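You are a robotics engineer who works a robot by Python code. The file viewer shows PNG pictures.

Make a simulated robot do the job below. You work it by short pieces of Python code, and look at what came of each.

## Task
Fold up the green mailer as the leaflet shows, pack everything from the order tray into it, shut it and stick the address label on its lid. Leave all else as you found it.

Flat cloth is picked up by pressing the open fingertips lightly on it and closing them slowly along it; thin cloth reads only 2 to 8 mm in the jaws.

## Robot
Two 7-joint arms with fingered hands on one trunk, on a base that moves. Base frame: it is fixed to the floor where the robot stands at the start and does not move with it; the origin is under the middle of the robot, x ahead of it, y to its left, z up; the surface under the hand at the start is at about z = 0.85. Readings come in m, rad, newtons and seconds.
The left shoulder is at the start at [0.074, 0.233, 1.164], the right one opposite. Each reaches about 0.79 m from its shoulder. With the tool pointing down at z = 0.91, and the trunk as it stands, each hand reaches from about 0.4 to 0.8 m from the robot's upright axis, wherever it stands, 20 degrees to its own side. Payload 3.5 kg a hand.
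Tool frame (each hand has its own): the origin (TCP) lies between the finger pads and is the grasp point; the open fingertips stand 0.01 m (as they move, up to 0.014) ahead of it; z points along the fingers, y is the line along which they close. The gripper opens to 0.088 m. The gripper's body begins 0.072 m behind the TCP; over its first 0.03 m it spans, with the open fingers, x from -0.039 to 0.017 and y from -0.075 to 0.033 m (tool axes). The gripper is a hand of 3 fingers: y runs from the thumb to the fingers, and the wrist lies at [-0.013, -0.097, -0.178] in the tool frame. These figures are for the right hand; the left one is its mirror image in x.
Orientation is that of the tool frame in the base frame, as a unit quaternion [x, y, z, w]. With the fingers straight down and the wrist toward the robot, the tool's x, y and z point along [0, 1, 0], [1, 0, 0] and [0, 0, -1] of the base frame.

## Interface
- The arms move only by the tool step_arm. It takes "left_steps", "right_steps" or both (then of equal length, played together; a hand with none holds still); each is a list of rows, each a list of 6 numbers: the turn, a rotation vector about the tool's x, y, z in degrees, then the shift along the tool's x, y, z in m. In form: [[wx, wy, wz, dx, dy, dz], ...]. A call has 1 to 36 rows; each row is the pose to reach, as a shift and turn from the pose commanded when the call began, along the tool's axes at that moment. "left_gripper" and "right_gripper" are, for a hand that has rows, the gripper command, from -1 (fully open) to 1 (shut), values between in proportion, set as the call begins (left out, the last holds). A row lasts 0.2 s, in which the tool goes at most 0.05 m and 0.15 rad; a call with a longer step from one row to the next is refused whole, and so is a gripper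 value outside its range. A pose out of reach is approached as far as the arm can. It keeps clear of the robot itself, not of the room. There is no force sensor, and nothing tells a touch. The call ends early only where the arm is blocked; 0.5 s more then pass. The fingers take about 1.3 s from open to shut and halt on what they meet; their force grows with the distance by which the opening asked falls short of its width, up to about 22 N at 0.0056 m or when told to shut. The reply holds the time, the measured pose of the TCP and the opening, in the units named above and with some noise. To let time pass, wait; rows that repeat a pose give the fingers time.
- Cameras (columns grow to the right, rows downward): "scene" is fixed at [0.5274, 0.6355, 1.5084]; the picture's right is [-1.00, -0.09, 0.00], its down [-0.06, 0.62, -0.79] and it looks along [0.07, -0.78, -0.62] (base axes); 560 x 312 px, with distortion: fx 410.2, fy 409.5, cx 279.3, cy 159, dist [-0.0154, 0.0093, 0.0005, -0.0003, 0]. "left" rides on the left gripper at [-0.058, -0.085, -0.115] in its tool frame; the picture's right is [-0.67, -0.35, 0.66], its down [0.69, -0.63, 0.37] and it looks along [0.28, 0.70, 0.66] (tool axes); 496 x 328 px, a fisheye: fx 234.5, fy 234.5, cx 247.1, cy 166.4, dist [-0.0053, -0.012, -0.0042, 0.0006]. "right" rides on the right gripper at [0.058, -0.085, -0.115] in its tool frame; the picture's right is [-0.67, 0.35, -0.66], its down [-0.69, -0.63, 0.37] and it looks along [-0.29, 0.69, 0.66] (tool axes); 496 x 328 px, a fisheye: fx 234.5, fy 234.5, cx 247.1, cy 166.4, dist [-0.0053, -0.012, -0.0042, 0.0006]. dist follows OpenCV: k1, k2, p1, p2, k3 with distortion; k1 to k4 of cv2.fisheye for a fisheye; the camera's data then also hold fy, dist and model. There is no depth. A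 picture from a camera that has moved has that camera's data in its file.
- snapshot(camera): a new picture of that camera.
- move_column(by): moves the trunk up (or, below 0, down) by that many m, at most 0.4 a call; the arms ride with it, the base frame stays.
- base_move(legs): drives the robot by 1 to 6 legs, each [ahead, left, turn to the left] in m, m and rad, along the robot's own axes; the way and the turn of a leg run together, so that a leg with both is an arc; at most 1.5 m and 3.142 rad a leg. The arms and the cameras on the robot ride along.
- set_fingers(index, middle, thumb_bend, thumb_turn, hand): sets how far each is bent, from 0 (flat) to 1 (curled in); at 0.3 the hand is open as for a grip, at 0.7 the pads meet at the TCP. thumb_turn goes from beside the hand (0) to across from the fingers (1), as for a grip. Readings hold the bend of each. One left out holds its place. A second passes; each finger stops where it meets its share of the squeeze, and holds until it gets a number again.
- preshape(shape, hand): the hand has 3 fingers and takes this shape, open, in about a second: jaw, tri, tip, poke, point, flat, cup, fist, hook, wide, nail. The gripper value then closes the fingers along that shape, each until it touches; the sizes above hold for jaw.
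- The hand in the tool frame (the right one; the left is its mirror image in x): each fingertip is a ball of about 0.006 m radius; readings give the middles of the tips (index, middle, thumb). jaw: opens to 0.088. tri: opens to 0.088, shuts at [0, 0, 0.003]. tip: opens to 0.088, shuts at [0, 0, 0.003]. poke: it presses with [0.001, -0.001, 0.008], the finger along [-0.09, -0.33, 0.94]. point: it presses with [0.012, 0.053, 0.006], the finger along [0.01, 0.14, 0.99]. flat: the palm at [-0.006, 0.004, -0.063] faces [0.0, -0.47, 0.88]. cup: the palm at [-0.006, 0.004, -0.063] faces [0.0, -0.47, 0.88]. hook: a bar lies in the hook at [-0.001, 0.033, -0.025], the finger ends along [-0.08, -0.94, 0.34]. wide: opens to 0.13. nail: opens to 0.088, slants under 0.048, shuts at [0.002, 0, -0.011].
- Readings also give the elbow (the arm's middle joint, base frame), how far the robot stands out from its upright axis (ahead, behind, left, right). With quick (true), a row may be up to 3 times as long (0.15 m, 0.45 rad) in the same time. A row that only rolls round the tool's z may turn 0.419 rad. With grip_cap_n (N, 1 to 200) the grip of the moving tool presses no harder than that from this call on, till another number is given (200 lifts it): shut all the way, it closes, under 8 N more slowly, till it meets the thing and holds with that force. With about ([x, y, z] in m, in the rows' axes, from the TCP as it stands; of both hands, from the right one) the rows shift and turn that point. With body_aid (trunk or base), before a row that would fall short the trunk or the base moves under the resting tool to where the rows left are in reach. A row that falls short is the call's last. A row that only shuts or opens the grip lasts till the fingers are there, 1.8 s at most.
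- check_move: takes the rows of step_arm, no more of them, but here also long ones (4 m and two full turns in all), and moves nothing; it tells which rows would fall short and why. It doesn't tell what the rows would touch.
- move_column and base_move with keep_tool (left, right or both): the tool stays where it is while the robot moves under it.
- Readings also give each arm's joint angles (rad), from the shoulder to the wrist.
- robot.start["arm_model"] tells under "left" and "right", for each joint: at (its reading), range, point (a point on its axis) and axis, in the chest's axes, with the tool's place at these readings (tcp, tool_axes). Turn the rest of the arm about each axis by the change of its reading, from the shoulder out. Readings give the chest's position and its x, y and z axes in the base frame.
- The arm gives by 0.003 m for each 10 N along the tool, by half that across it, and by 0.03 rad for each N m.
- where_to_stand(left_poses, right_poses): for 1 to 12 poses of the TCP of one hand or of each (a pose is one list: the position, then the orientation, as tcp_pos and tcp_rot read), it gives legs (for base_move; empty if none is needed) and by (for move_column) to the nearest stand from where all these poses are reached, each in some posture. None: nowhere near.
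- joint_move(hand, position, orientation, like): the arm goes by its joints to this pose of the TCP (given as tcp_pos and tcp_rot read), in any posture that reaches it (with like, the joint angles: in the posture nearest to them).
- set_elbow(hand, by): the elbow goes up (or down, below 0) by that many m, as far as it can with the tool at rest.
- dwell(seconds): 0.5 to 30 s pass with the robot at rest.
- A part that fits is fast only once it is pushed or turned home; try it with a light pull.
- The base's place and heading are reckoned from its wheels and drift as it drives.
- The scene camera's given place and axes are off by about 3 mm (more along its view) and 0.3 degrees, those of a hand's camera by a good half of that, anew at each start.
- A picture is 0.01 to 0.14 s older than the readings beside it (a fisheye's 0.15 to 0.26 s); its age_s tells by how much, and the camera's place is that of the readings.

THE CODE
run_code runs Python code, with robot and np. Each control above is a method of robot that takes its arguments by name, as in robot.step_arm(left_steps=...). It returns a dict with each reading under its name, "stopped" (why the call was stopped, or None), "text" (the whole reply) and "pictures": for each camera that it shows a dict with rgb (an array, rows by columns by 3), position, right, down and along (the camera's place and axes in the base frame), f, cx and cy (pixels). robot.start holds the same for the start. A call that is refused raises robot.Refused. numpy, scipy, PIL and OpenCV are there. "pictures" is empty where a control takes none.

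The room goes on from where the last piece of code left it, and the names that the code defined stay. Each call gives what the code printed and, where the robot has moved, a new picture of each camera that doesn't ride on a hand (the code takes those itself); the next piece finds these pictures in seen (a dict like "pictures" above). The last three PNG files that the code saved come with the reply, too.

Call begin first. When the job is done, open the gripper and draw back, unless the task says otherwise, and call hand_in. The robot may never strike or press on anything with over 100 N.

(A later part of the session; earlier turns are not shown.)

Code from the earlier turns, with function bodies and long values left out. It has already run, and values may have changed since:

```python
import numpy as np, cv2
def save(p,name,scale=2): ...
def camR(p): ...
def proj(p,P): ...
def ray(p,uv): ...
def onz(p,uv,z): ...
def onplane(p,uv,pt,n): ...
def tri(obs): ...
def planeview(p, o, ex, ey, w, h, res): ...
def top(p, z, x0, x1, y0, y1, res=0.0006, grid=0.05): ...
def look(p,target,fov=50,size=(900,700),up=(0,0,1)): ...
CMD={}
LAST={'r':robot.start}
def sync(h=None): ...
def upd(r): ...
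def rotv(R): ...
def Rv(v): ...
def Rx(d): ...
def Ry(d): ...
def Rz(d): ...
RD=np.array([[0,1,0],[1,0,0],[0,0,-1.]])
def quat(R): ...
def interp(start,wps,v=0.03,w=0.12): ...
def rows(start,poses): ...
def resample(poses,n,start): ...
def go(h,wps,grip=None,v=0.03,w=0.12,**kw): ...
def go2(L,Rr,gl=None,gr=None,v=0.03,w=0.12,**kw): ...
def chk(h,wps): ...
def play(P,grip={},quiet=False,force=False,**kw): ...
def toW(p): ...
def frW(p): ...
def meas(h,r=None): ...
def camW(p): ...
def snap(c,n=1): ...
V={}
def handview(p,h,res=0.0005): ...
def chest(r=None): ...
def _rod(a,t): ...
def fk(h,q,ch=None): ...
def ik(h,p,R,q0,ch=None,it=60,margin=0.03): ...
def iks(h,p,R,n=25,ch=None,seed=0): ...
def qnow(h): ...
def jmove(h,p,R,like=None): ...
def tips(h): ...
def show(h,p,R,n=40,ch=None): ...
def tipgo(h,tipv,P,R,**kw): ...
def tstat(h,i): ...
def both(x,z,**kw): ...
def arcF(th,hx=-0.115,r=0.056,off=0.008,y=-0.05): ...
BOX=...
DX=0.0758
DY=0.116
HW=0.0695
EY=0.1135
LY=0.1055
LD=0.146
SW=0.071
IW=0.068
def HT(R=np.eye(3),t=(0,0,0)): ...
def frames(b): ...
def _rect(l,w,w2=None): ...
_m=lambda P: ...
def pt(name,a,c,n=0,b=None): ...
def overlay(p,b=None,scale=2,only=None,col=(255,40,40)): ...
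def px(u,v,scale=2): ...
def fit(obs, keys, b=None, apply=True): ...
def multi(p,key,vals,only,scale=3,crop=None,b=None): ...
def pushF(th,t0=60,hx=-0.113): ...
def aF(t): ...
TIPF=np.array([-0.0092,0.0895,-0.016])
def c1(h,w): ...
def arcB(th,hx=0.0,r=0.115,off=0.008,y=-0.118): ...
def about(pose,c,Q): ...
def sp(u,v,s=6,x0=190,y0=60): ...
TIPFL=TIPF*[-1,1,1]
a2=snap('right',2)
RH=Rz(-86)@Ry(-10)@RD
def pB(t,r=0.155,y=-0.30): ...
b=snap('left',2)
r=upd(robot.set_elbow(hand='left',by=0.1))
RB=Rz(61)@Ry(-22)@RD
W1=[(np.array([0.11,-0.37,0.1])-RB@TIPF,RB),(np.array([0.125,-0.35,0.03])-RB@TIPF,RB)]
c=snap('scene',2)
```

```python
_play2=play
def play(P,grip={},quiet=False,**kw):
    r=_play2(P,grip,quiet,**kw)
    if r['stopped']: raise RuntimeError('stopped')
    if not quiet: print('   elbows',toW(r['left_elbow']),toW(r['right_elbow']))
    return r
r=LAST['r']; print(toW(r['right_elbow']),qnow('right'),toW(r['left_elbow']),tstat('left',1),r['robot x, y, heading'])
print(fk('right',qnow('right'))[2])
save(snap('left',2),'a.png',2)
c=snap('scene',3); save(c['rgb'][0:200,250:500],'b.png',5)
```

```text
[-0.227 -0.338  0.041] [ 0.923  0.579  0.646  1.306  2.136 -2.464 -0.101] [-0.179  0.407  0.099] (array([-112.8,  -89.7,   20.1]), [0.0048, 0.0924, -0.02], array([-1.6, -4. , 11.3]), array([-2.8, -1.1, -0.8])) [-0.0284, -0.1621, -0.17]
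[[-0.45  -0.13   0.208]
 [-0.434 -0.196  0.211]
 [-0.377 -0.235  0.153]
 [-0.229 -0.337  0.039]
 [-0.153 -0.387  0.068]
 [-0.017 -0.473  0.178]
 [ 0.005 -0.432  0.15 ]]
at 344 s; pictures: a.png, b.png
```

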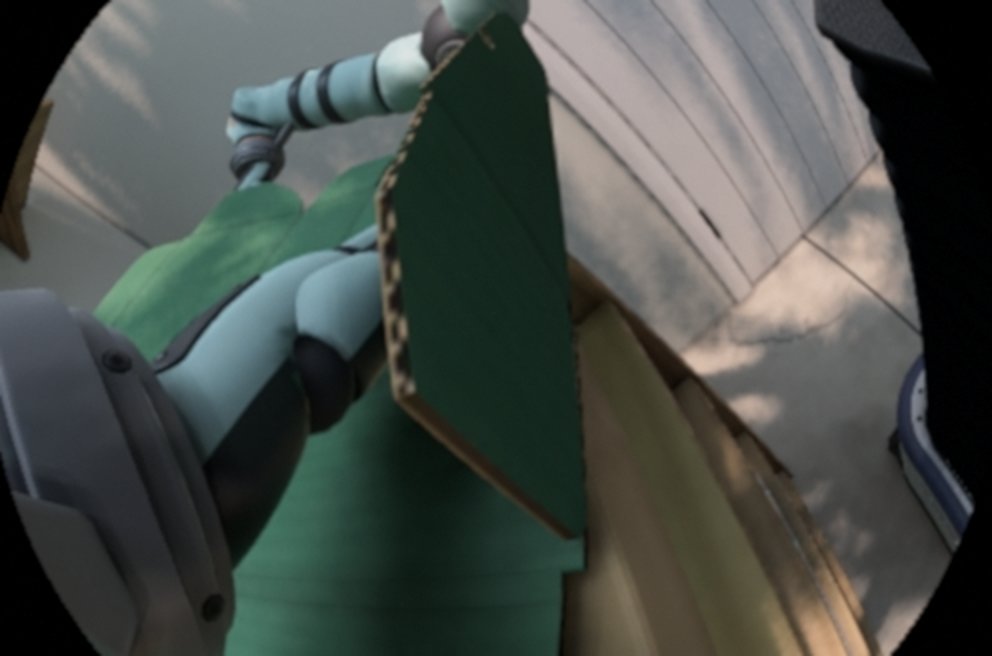

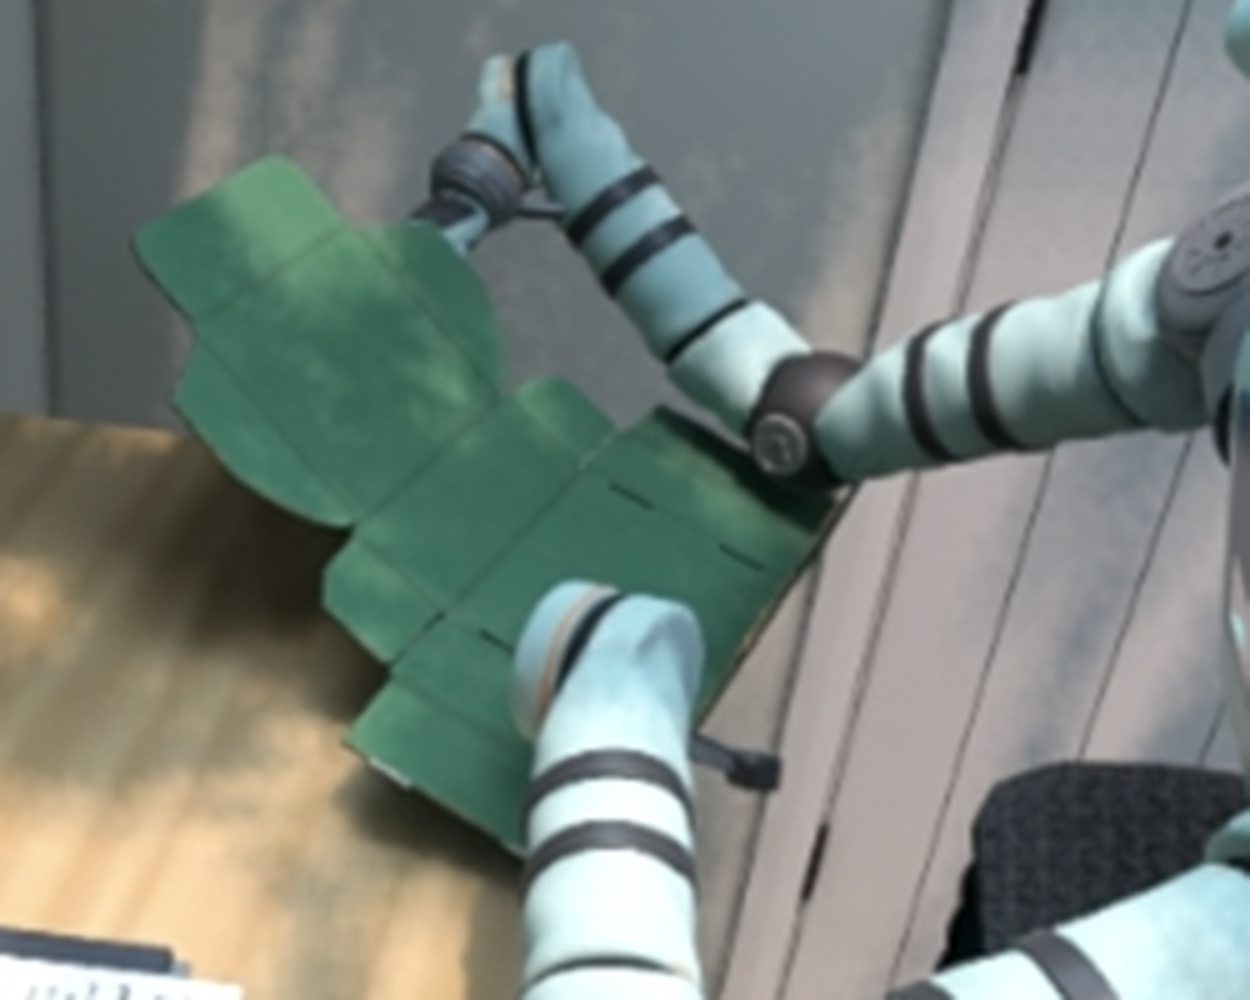

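```python
r=upd(robot.move_column(by=0.10,keep_tool='both')); print(r['text'].split('time:')[0],r['stopped'])
r=upd(robot.dwell(seconds=0.5))
print(toW(r['right_elbow']),qnow('right'),toW(r['left_elbow']),tstat('left',1),tstat('right',1))
save(snap('left',2),'a.png',2)
c=snap('scene',3); save(c['rgb'][0:200,250:500],'b.png',5)
save(snap('right',2),'c.png',2)
```

```text
None
[-0.248 -0.303  0.154] [ 0.899  0.436  0.81   0.892  1.634 -2.243 -0.686] [-0.24   0.389  0.163] (array([-110.5,  -89.9,   18.8]), [0.0036, 0.093, -0.0202], array([ 0.6, -3.5, 10. ]), array([-2.6, -0.8, -0.2])) (array([  97.6, -267.3,   93.5]), [-0.0094, 0.0897, -0.0157], array([ 2.3, -1.5, -3. ]), array([0.3, 0.1, 0.3]))
at 347 s; pictures: scene, a.png, b.png, c.png
```

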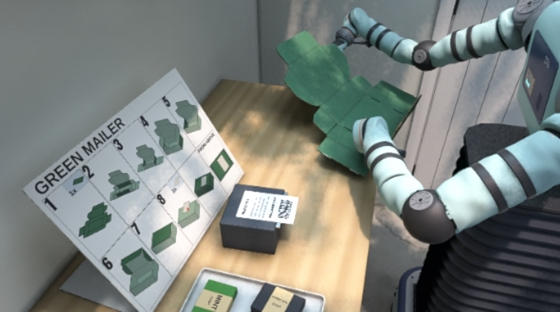

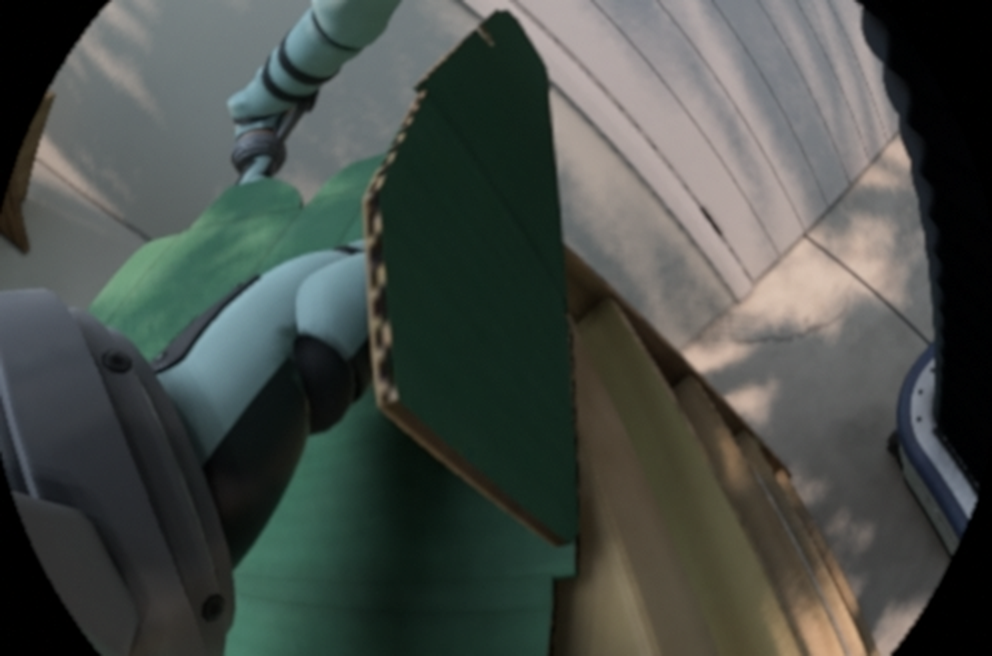

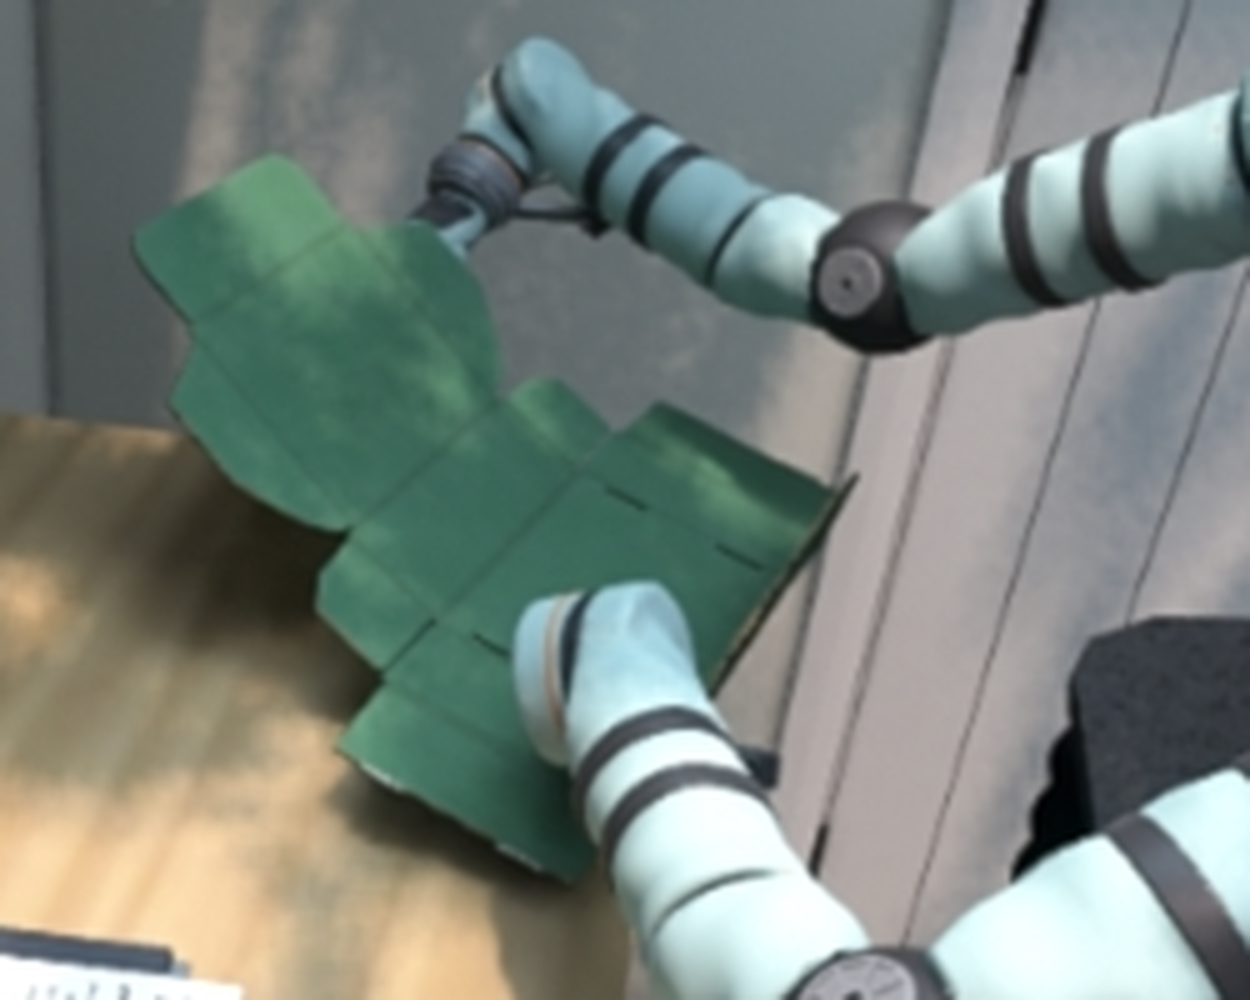

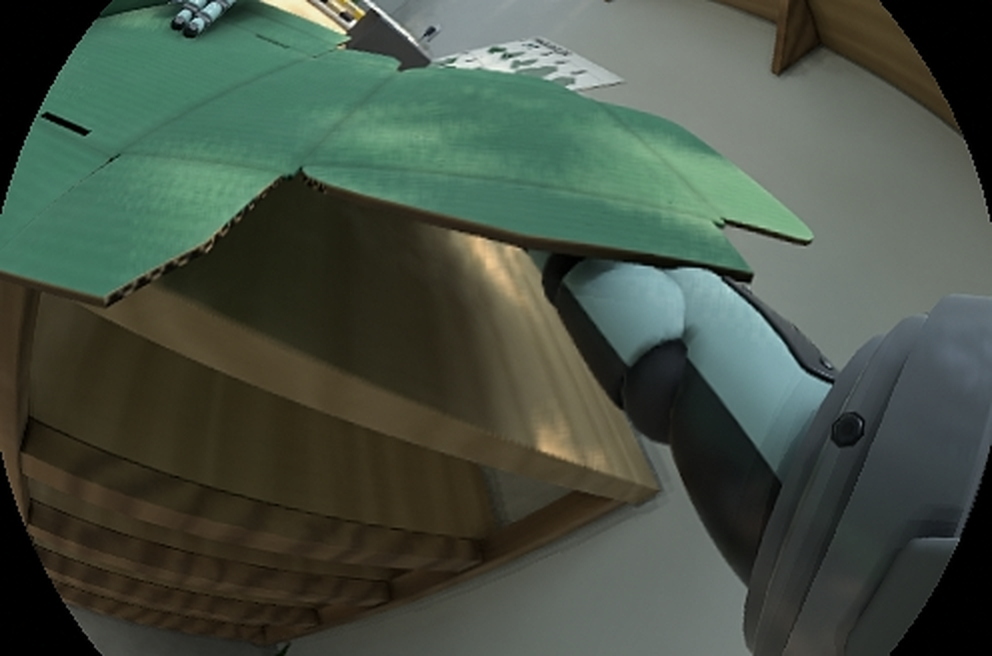

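```python
a=snap('right',2); b=snap('left',2)
def s5(u,v): return sp(u,v,5,250,0)
SLY=0.1088
obs=[(c,'0',(0.0545,-SLY),s5(607,487)),(c,'0',(0.0245,-SLY),s5(645,507)),(c,'0',(-0.0245,-SLY),s5(716,546)),(c,'0',(-0.0545,-SLY),s5(765,567)),(c,'0',(0.0545,SLY),s5(473,635)),
(c,'B',(HW,LY),s5(350,528)),(c,'B',(HW,-LY),s5(497,398)),(c,'0',(DX,EY),s5(435,622)),(c,'0',(DX,-EY),s5(585,465)),
(c,'IL',(IW,-0.0698),s5(337,748)),(c,'IL',(IW,0.0698),s5(570,884)),(c,'SR',(SW,0.076),s5(662,400)),
(a,'B',(HW,-LY),px(301,170)),(a,'0',(DX,-EY),px(120,155)),(a,'0',(0.0245,-SLY),px(42,113)),(a,'0',(0.0545,-SLY),px(90,132)),(a,'0',(0.0545,SLY),px(290,47))]
BOX.update(B=10)
fit(obs,['x','y','z','yaw','pitch','roll','B','SL','SR'])
BOX['F']=90
save(overlay(c,scale=5)[0:1000,1250:2500],'a.png',1); save(overlay(b),'b.png',1); save(overlay(a),'c.png',1)
print(tips('left'))
for k,ac in [('0',(DX,DY)),('0',(DX,-DY)),('0',(-DX,DY)),('0',(-DX,-DY)),('FL',(0.07,0.0)),('FL',(0.07,0.05)),('SR',(SW,0.076)),('SR',(SW,-0.076))]: print(k,ac,pt(k,*ac))
```

```text
{'x': -0.1261, 'y': -0.1304, 'z': 0.0096, 'yaw': -16.3484, 'pitch': -15.4728, 'roll': 4.2633, 'B': 15.0886, 'SL': 0.1738, 'SR': 26.972} res [ 0.1 -0.2  0.8  0.5  0.5  0.4 -0.6  1.   0.2 -0.9  0.4 -0.8 -0.4 -0.1  0.5 -1.4 -0.9  0.4 -1.3 -1.2  0.8  1.1 -5.3 -2.  -0.7  0.1 -0.8 -0.6  1.7 -0.3 -0.7
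 -0.  -1.3  1.2]
[[-0.122 -0.078  0.016]
 [-0.111 -0.09   0.019]
 [-0.153 -0.045  0.028]]
0 (0.0758, 0.116) [-0.026 -0.039  0.038]
0 (0.0758, -0.116) [-0.086 -0.263  0.022]
0 (-0.0758, 0.116) [-0.166  0.002 -0.002]
0 (-0.0758, -0.116) [-0.227 -0.221 -0.019]
FL (0.07, 0.0) [-0.148  0.067  0.003]
FL (0.07, 0.05) [-0.162  0.067  0.051]
SR (0.071, 0.076) [-0.112 -0.323  0.048]
SR (0.071, -0.076) [-0.252 -0.282  0.007]
at 347 s; pictures: a.png, b.png, c.png
```

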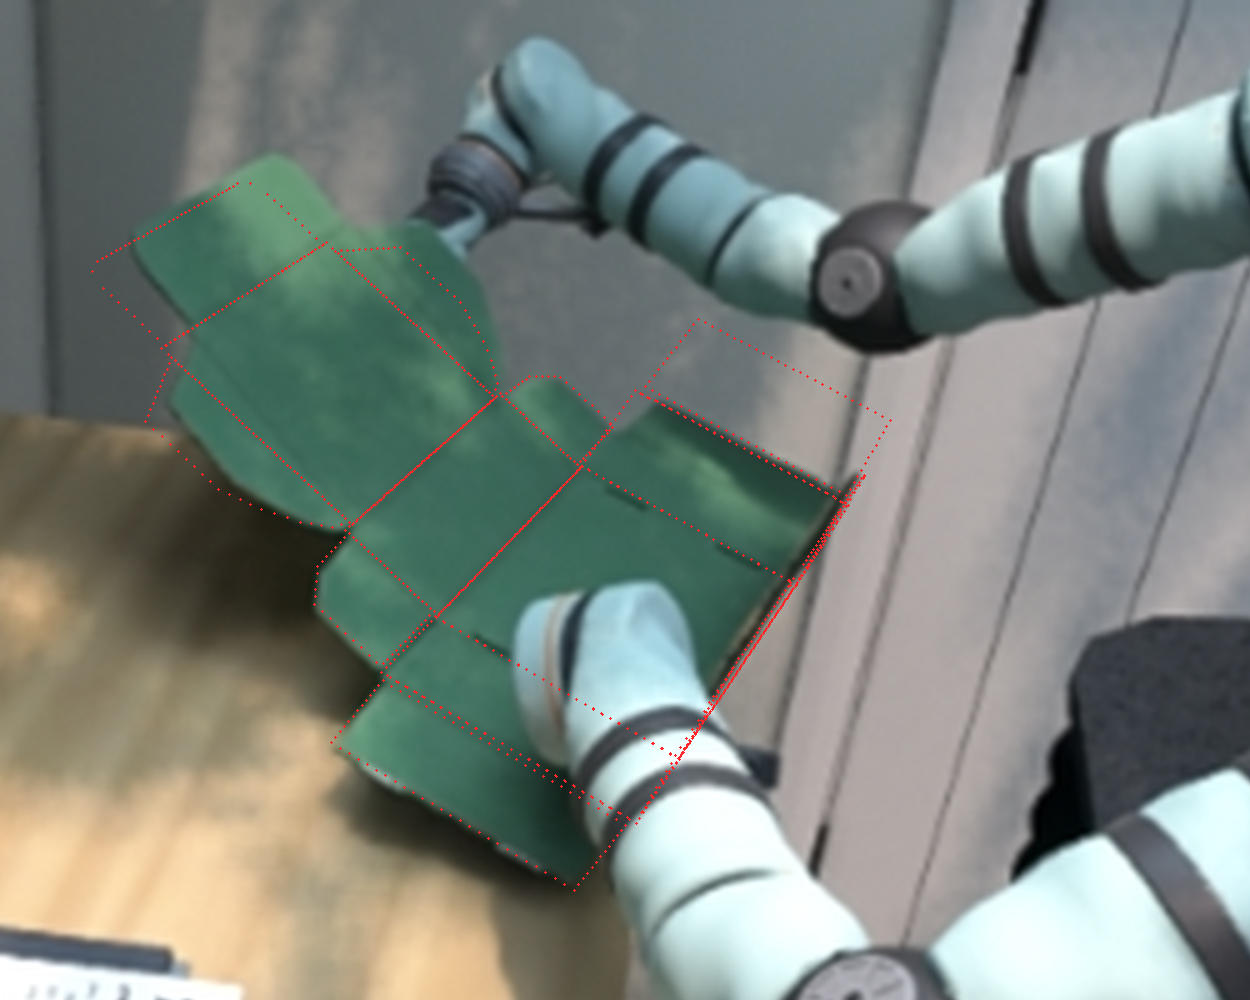

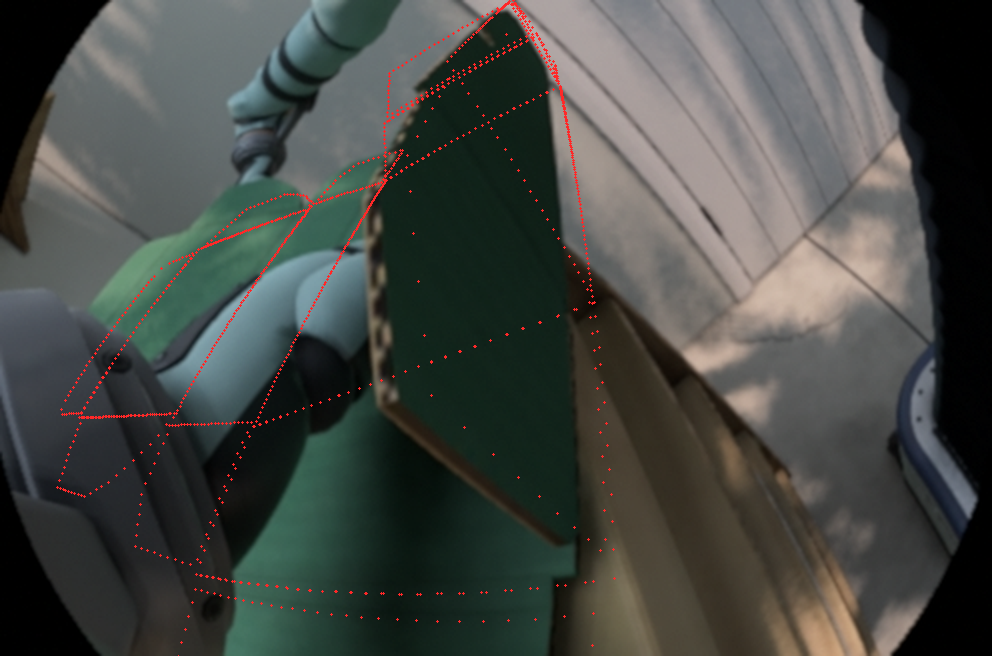

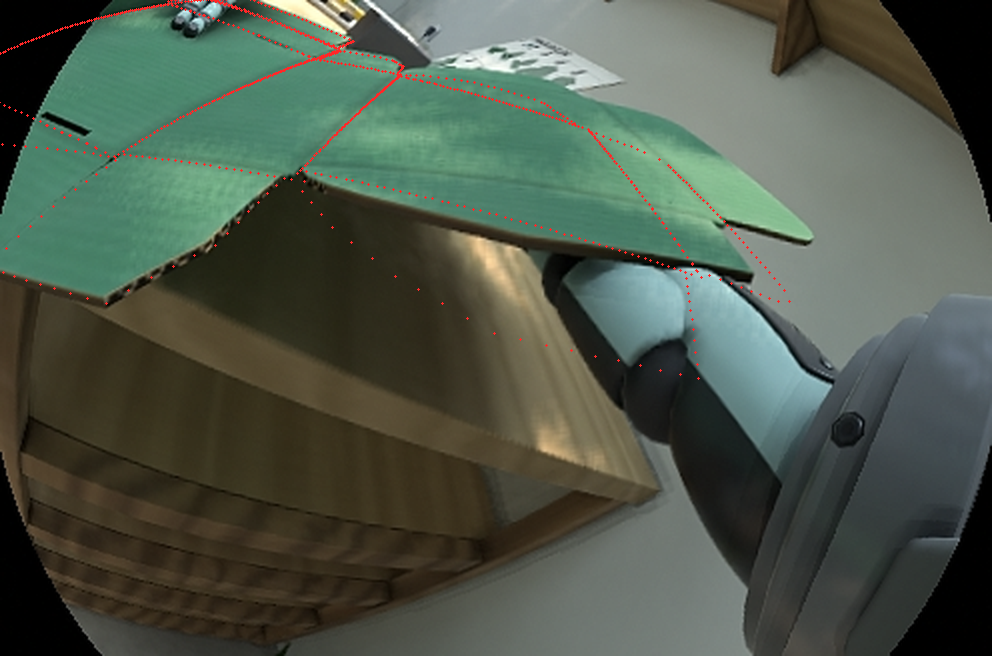

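```python
sync()
p,R=CMD['left']
for dz in [0.006,0.012,0.017]:
    go('left',(p+[0.004*dz/0.017,0,-dz],RH),v=0.004,quiet=True); print(tstat('left',1))
c=snap('scene',3); save(c['rgb'][0:200,250:500],'b.png',5)
save(snap('right',2),'c.png',2)
show('right',*meas('right'),n=80)
print(qnow('right'))
```

```text
(array([-104. ,  -93.9,   14.4]), [0.0099, 0.0955, -0.0237], array([-0.9, -1.2,  0.7]), array([-0.6, -0.5, -0.5]))
(array([-102.6,  -91.7,    9.3]), [0.0097, 0.0947, -0.0244], array([-1.2,  0.1,  1. ]), array([-0.7, -0.2, -0.3]))
(array([-102.3,  -93.2,    6.6]), [0.0097, 0.0948, -0.023], array([-1.3, -1.4,  4. ]), array([-1.1, -0.7, -0.6]))
    [ 0.8   0.62  0.36  0.85  1.92 -1.92 -0.78] elbow [-0.27 -0.35  0.16]
    [ 0.77  0.83 -0.13  0.85  2.28 -1.61 -0.91] elbow [-0.29 -0.39  0.18]
    [ 1.22  1.15 -1.6   0.87 -2.83 -1.2  -1.5 ] elbow [-0.27 -0.42  0.29]
    [ 1.57  0.51  2.53  0.85 -0.43 -2.04 -1.55] elbow [-0.18 -0.28  0.3 ]
    [ 1.28  1.15 -1.74  0.87 -2.71 -1.2  -1.55] elbow [-0.26 -0.41  0.3 ]
    [ 1.5   1.07 -2.29  0.86 -2.2  -1.28 -1.73] elbow [-0.24 -0.39  0.33]
    [ 0.83  0.53  0.56  0.85 -2.74  2.05  1.02] elbow [-0.26 -0.33  0.15]
    [ 0.77  0.78 -0.    0.85 -1.98  1.69  1.25] elbow [-0.29 -0.38  0.18]
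    [ 0.82  0.97 -0.48  0.85 -1.42  1.44  1.28] elbow [-0.29 -0.41  0.21]
    [1.27 0.32 1.72 0.87 1.99 2.44 0.27] elbow [-0.19 -0.25  0.22]
    [ 0.85  1.01 -0.61  0.86 -1.28  1.38  1.27] elbow [-0.29 -0.41  0.22]
    [1.29 0.32 1.77 0.87 1.94 2.43 0.26] elbow [-0.19 -0.25  0.22]
    [ 0.92  1.08 -0.86  0.86 -1.02  1.3   1.22] elbow [-0.29 -0.42  0.24]
    [ 1.23  1.15 -1.63  0.87 -0.33  1.2   0.98] elbow [-0.27 -0.42  0.3 ]
    [1.57 0.51 2.54 0.85 1.34 2.04 0.22] elbow [-0.18 -0.28  0.3 ]
    [ 1.33  1.14 -1.86  0.86 -0.13  1.21  0.89] elbow [-0.26 -0.41  0.31]
[ 0.899  0.436  0.808  0.892  1.63  -2.239 -0.688]
at 350 s; pictures: scene, b.png, c.png
```

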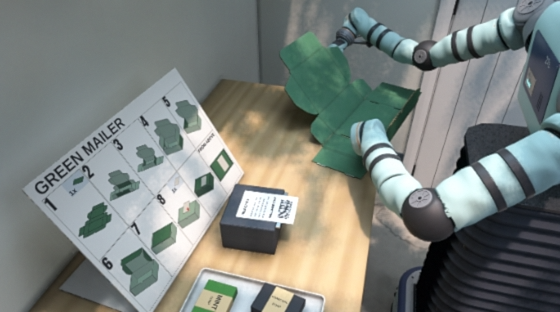

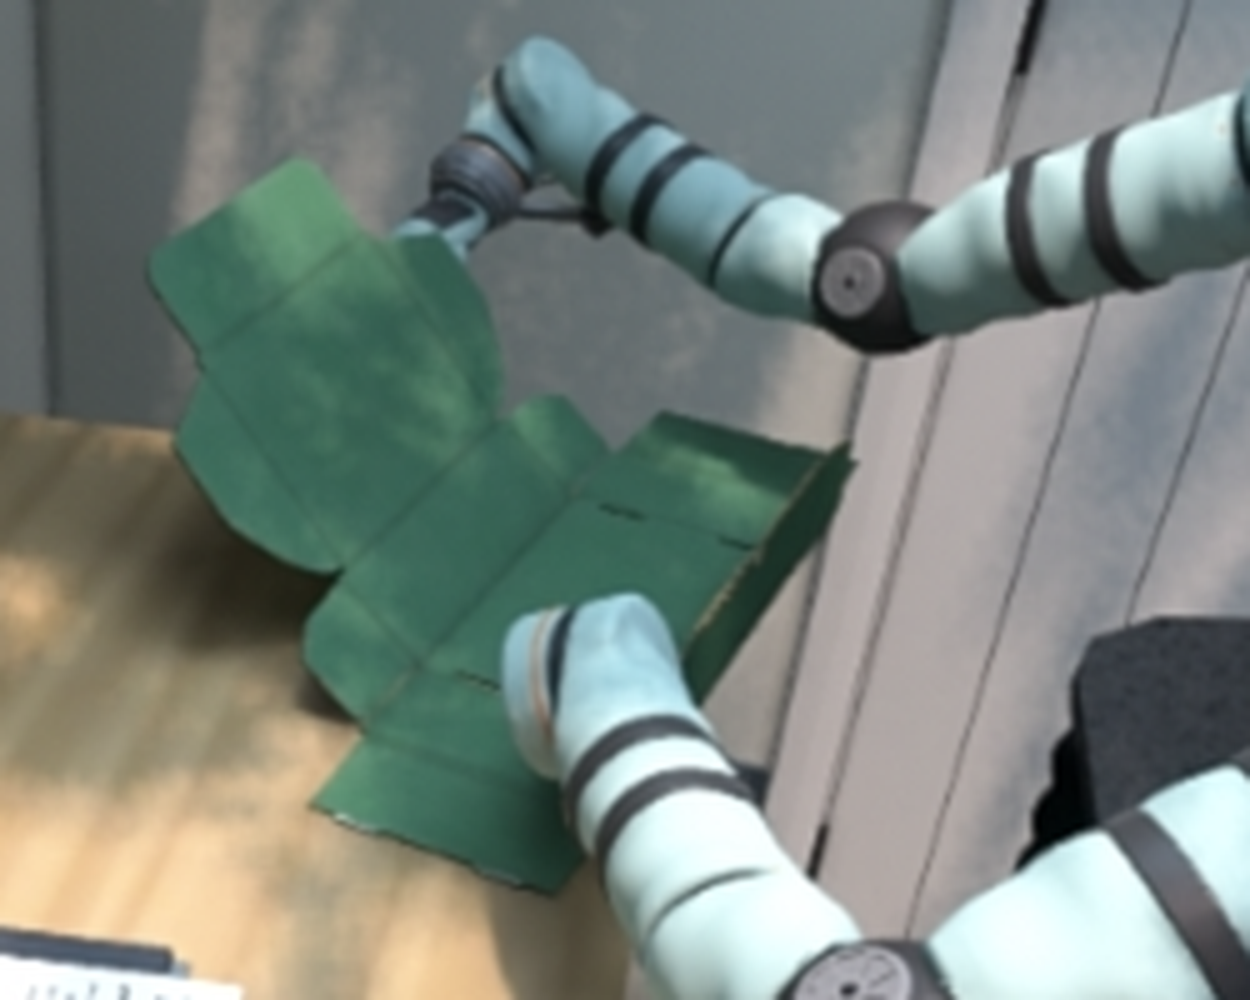

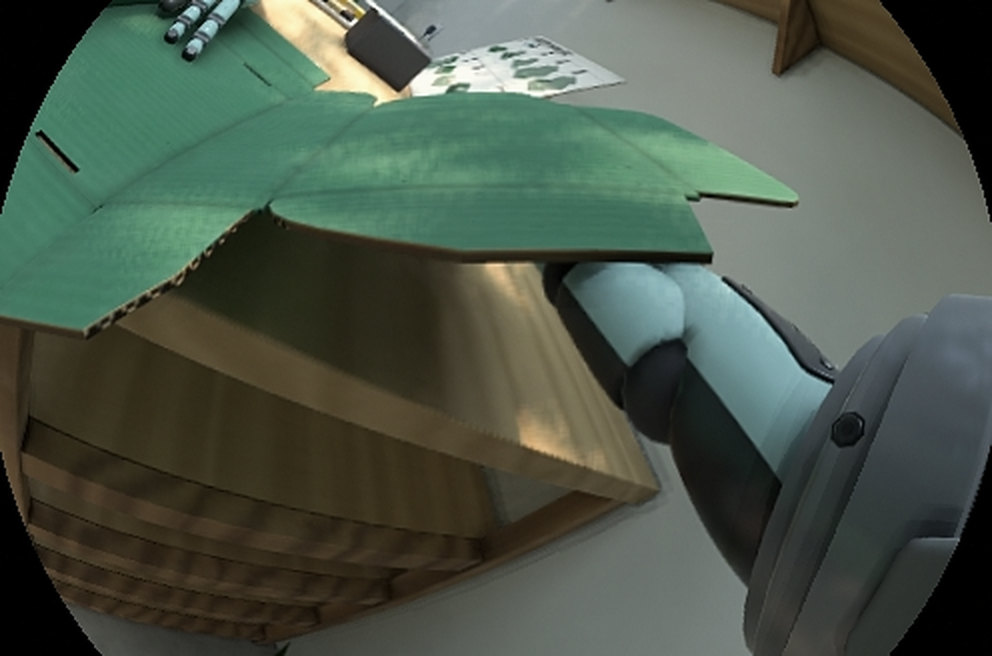

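```python
a=snap('right',2)
obs=[(c,'0',(0.0545,-SLY),s5(600,507)),(c,'0',(0.0245,-SLY),s5(643,518)),(c,'0',(-0.0245,-SLY),s5(718,538)),(c,'0',(0.0545,SLY),s5(457,673)),
(c,'B',(HW,LY),s5(335,572)),(c,'B',(HW,-LY),s5(499,418)),(c,'0',(DX,EY),s5(418,665)),(c,'0',(DX,-EY),s5(580,489)),
(c,'IL',(IW,-0.0698),s5(309,806)),(c,'IL',(IW,0.0698),s5(556,896)),(c,'L',(LD,LY),s5(200,368)),(c,'WR',(0.061,0.116),s5(438,235)),
(a,'B',(HW,-LY),px(268,206)),(a,'0',(DX,-EY),px(103,206)),(a,'0',(0.0245,-SLY),px(38,132)),(a,'0',(0.0545,-SLY),px(76,170)),(a,'0',(0.0545,SLY),px(270,86)),(a,'WR',(0.061,0.116),px(711,256)),(a,'L',(LD,-LY),px(690,196))]
BOX.update(z=0.001,pitch=0,roll=0,SL=0,SR=0)
fit(obs,['x','y','yaw','B','L','WR'])
save(overlay(c,scale=5)[0:1000,1250:2500],'a.png',1); save(overlay(a),'c.png',1)
def inpanel(k,P): return (np.linalg.inv(frames(BOX)[k])@np.r_[P,1])[:3]
for t in tips('right'): print(t,inpanel('L',t),inpanel('0',t))
for t in tips('left'): print(t,inpanel('0',t))
```

```text
{'x': -0.1261, 'y': -0.1311, 'yaw': -16.4589, 'B': 34.0817, 'L': 13.2161, 'WR': 6.7871} res [ 1.  -0.   1.4  0.3  1.5  0.5  0.9  0.2  1.6  0.3 -1.   1.   1.1  0.4 -0.8  1.2  0.4  0.6  1.8  1.1 -1.  -1.8  0.7 -0.7  1.7  0.9 -0.3 -2.   0.8 -1.9  0.6
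 -1.7 -0.6 -0.8 -0.6  0.   5.4  1. ]
[ 0.074 -0.266  0.096] [ 0.107 -0.072 -0.033] [ 0.23  -0.072  0.095]
[ 0.097 -0.267  0.093] [ 0.12  -0.067 -0.051] [ 0.252 -0.067  0.092]
[ 0.036 -0.289  0.099] [ 0.088 -0.106 -0.009] [ 0.2   -0.106  0.098]
[-0.123 -0.083  0.007] [-0.01   0.047  0.006]
[-0.102 -0.093  0.007] [0.012 0.043 0.006]
[-0.15  -0.047  0.014] [-0.047  0.074  0.013]
at 350 s; pictures: a.png, c.png
```

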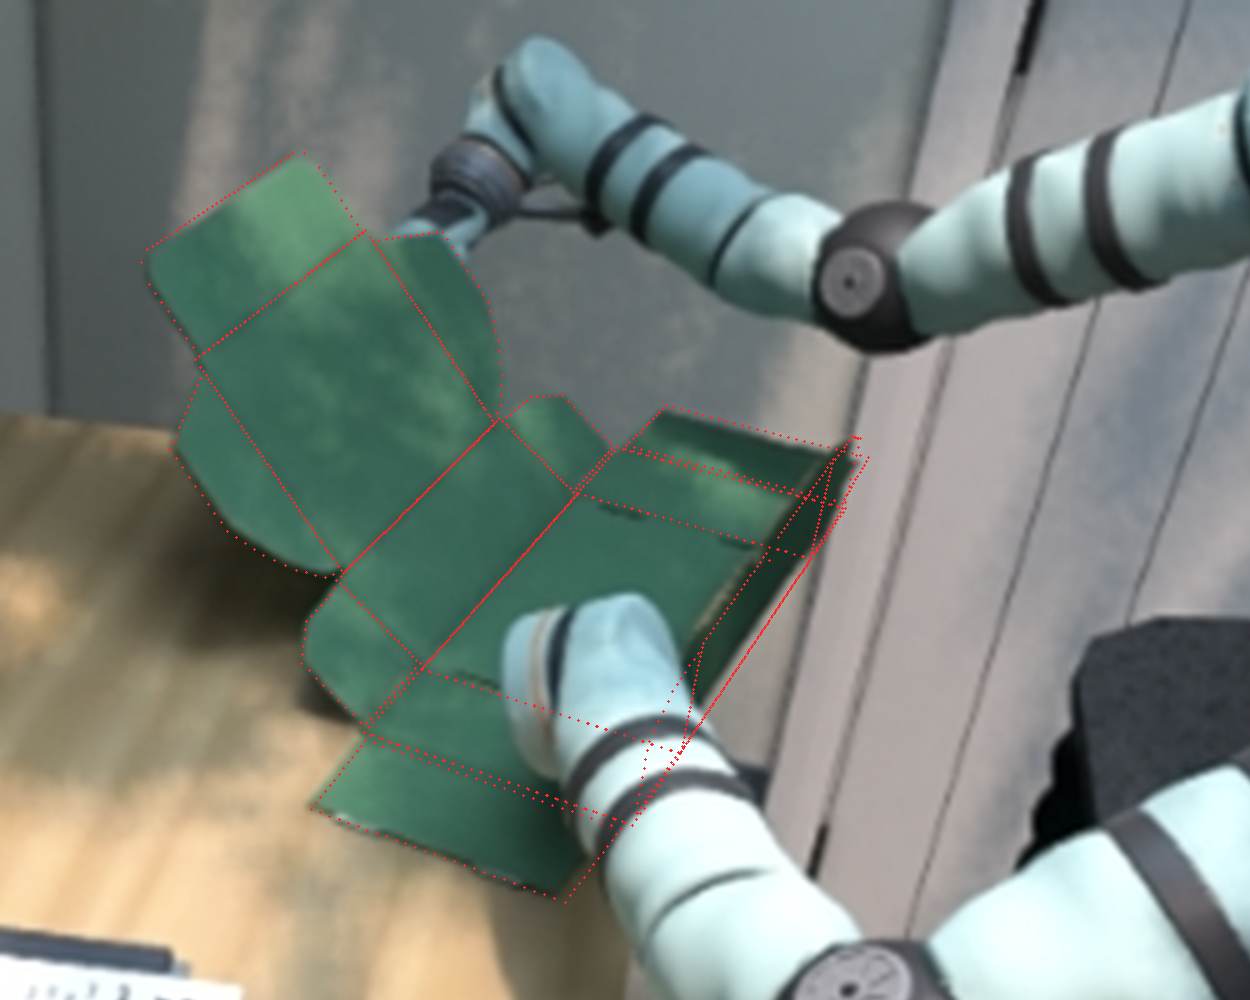

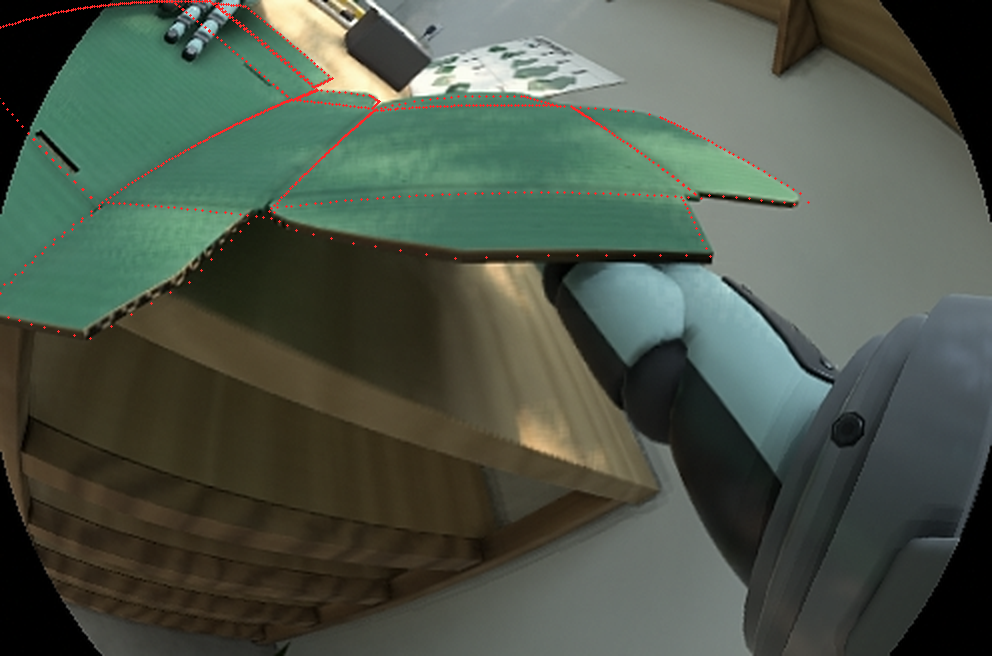

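```python
def elb(h): return toW(LAST['r'][h+'_elbow'])
GUARD={'z':0.135,'on':True}
def armlow(h):
    # lowest point of elbow/forearm axis over the table zone (with margin)
    pts=fk(h,qnow(h))[2]; e=elb(h); w=pts[5]; L=[e+(w-e)*t for t in np.linspace(0,0.5,4)]
    z=[p[2] for p in L if p[0]>-0.31 and -0.47<p[1]<1.0]
    return min(z) if z else 1
def play(P,grip={},quiet=False,force=False,chunk=7,**kw):
    n=max(len(x) for x in P.values())
    for h in P:
        if len(P[h])<n: P[h]=resample(P[h],n,CMD[h])
    if not force:
        idx=sorted(set(np.linspace(0,n-1,min(n,36)).round().astype(int)))
        t=robot.check_move(**{h+'_steps':[[float(x) for x in r] for r in rows(CMD[h],[P[h][i] for i in idx])] for h in P})['text']
        if 'every row is in reach' not in t or 'short' in t: raise RuntimeError('CHECK: '+t.split('\n')[0])
    for i in range(0,n,chunk):
        z0={h:armlow(h) for h in P}
        a=dict(kw)
        for h in P:
            a[h+'_steps']=[[float(x) for x in r] for r in rows(CMD[h],P[h][i:i+chunk])]
            if i==0 and h in grip and grip[h] is not None: a[h+'_gripper']=float(grip[h])
        r=upd(robot.step_arm(**a)); t=r['text'].split('time:')[0].strip()
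        for h in P: CMD[h]=P[h][min(i+chunk-1,n-1)]
        if r['stopped'] or t:
            print('TEXT',t,r['stopped'])
            if r['stopped'] or 'short' in t: sync(); raise RuntimeError('stopped')
        for h in P:
            z=armlow(h)
            if GUARD['on'] and z<GUARD['z'] and z<z0[h]-0.003: raise RuntimeError('elbow guard %s %s row %d/%d'%(h,elb(h),i+chunk,n))
    if not quiet:
        for h in P:
            p,R=meas(h); print(h,'at',p.round(4),'err',((p-CMD[h][0])*1000).round(1),'deg',np.degrees(rotv(R@CMD[h][1].T)).round(1),'w',r[h+'_grip_width'],'elb',elb(h).round(2),'q',qnow(h).round(1))
    return r
def bx(P): return (frames(BOX)['0']@np.r_[P,1])[:3]
def Rb(): return Rz(BOX['yaw'])
THR=np.array(LAST['r']['right_fingertips'][2])
def pT(phi,R,r=0.152,y=-0.10):
    t=np.radians(phi); return (bx([DX+r*np.cos(t),y,r*np.sin(t)])-R@THR,R)
r=upd(robot.set_elbow(hand='right',by=0.08)); print(r['text'].split('time:')[0],elb('right'),qnow('right'))
RB=Rz(52)@Ry(-15)@RD
go('right',[pT(45,Rz(57)@Ry(-19)@RD),pT(52,RB),pT(60,RB)],v=0.008)
c=snap('scene',2); save(c['rgb'][0:200,250:500],'b.png',4)
```

```text
[-0.187 -0.25   0.232] [ 1.319  0.318  1.817  0.895  0.628 -2.459 -1.028]
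right at [-0.005 -0.318  0.083] err [-0.6 -0.2  0.6] deg [ 0.  -0.2 -0.4] w 0.0305 elb [-0.17 -0.17  0.28] q [ 1.6  0.1  2.   1.5  0.4 -2.6 -1.1]
at 355 s; pictures: scene, b.png
```

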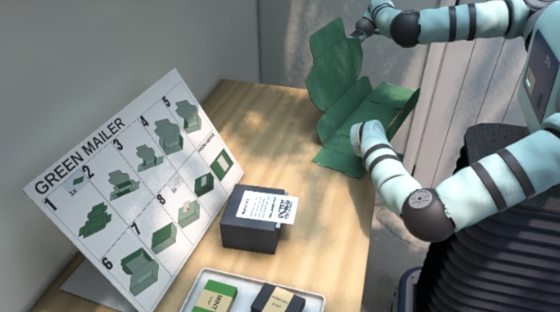

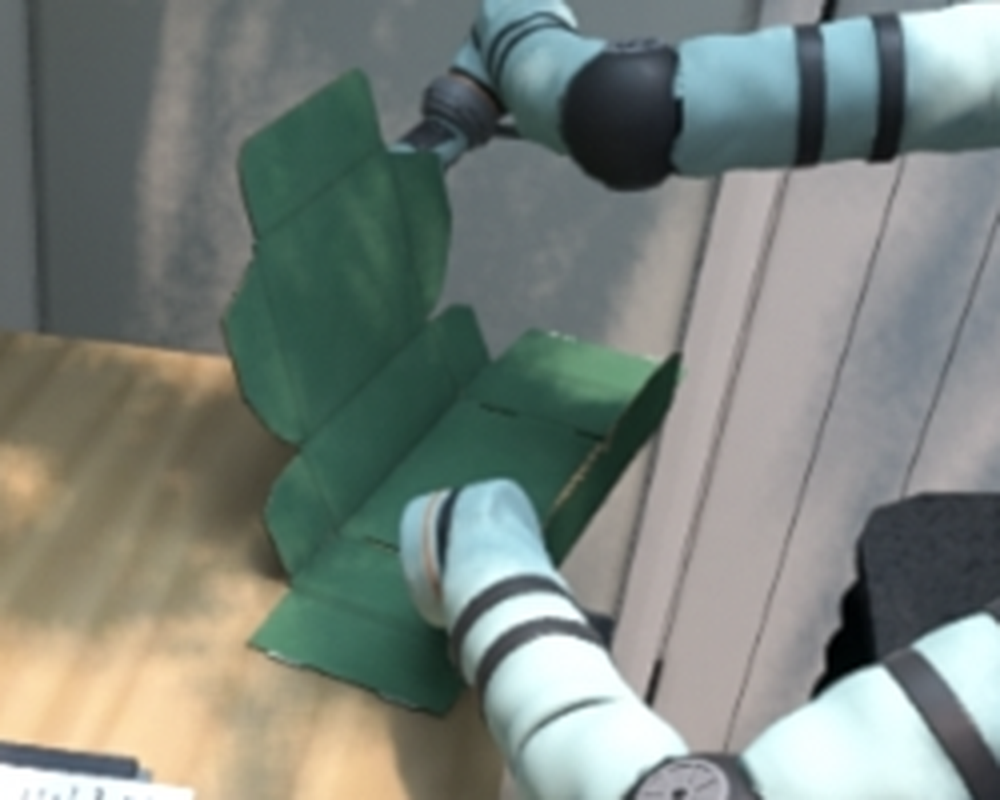

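```python
go('right',[pT(68,RB),pT(76,RB),pT(84,RB)],v=0.008)
c1_=snap('scene',2)
go('right',[pT(74,RB),pT(64,RB),pT(54,RB),pT(44,RB),pT(35,RB)],v=0.01)
c=snap('scene',2); save(np.hstack([c1_['rgb'][0:200,250:450],c['rgb'][0:200,250:450]]),'b.png',4)
save(snap('right'),'a.png',2)
```

```text
right at [-0.063 -0.299  0.103] err [-1.   1.6  0.5] deg [ 0.  -0.2 -0.4] w 0.0305 elb [-0.17 -0.15  0.34] q [ 1.8  0.1  2.2  1.8  0.1 -2.6 -1.3]
right at [ 0.042 -0.33   0.039] err [-0.1  1.   0.7] deg [ 0.  -0.1 -0.3] w 0.0308 elb [-0.17 -0.21  0.27] q [ 1.5  0.2  2.1  1.2  0.1 -2.2 -1.3]
at 363 s; pictures: scene, b.png, a.png
```

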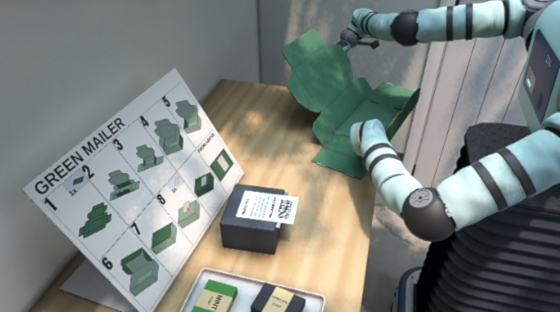

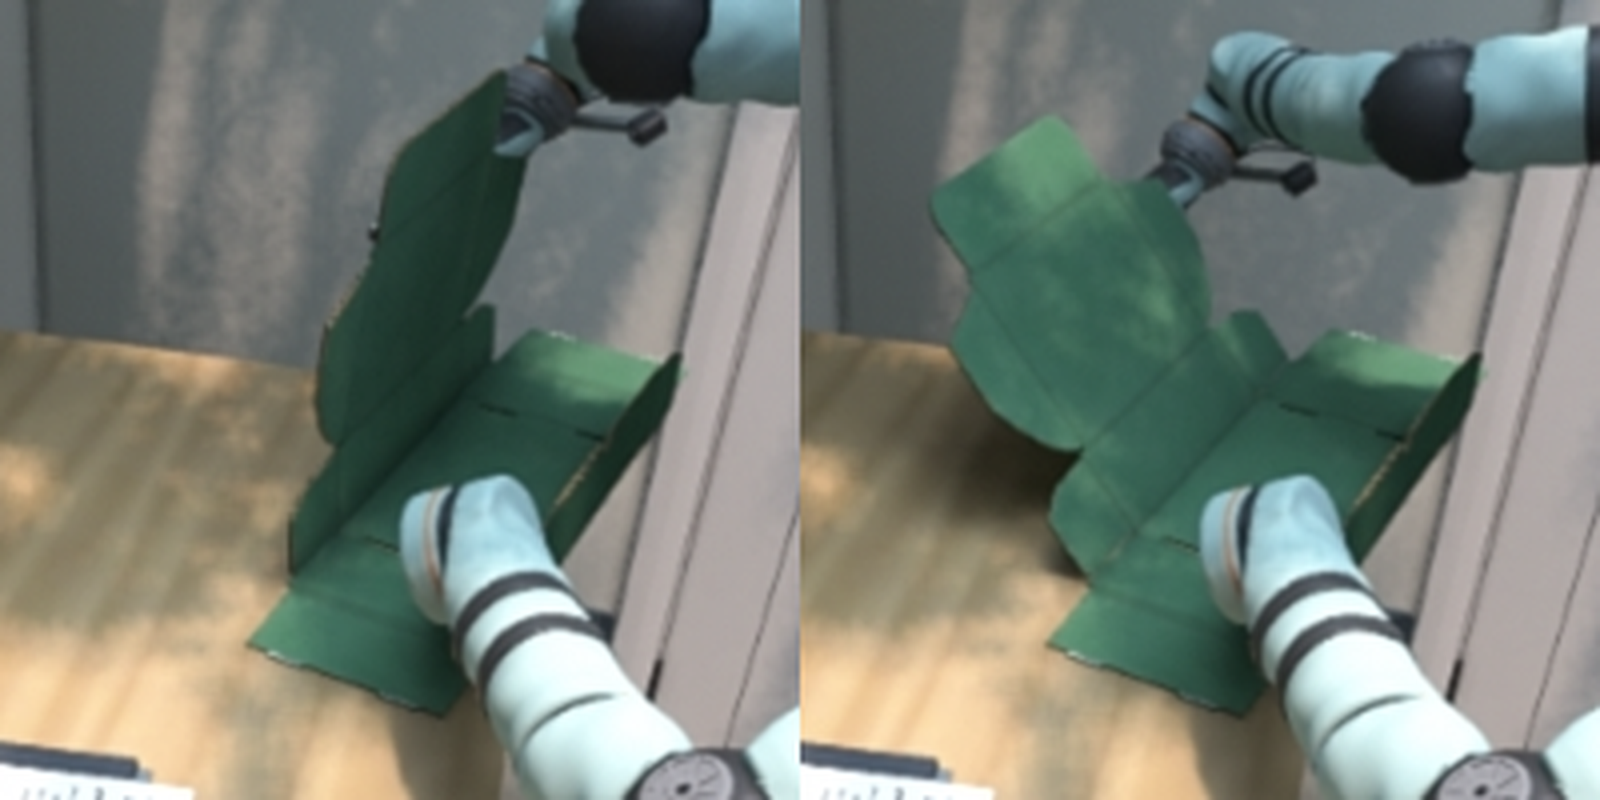

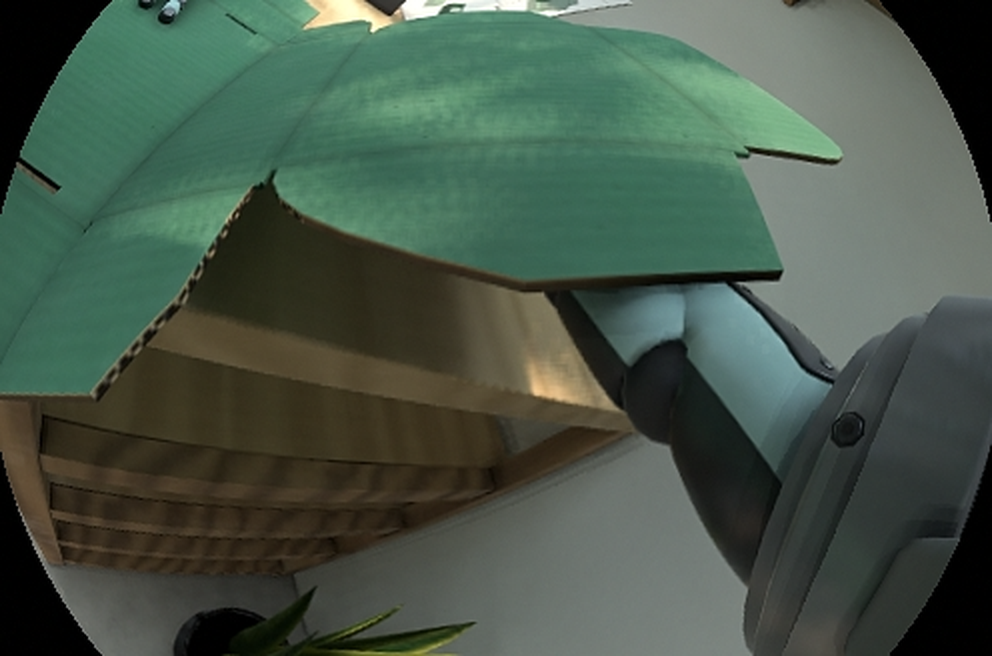

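```python
go('right',[pT(27,RB,y=-0.12),pT(22,RB,y=-0.17),pT(22,RB,y=-0.23)],v=0.01)
print([inpanel('0',t) for t in tips('right')])
p,R=CMD['right']
go('right',[(p+[-0.03,0,0.08],R),(p+[-0.08,0.02,0.2],R)],v=0.02)
c=snap('scene',2); save(c['rgb'][0:200,250:500],'b.png',5)
save(snap('right'),'a.png',2)
```

```text
right at [ 0.019 -0.46   0.009] err [-1.9  1.   0.7] deg [ 0.  -0.2 -0.4] w 0.0308 elb [-0.24 -0.36  0.24] q [ 1.2  0.7  2.   0.4  0.2 -2.  -1.3]
[array([ 0.251, -0.201,  0.051]), array([ 0.272, -0.201,  0.046]), array([ 0.214, -0.226,  0.059])]
right at [-0.059 -0.438  0.209] err [-0.2  2.5  1. ] deg [-0.1 -0.2 -0.4] w 0.0308 elb [-0.19 -0.28  0.41] q [ 1.9  0.6  2.1  1.4 -0.1 -2.7 -1.2]
at 372 s; pictures: scene, b.png, a.png
```

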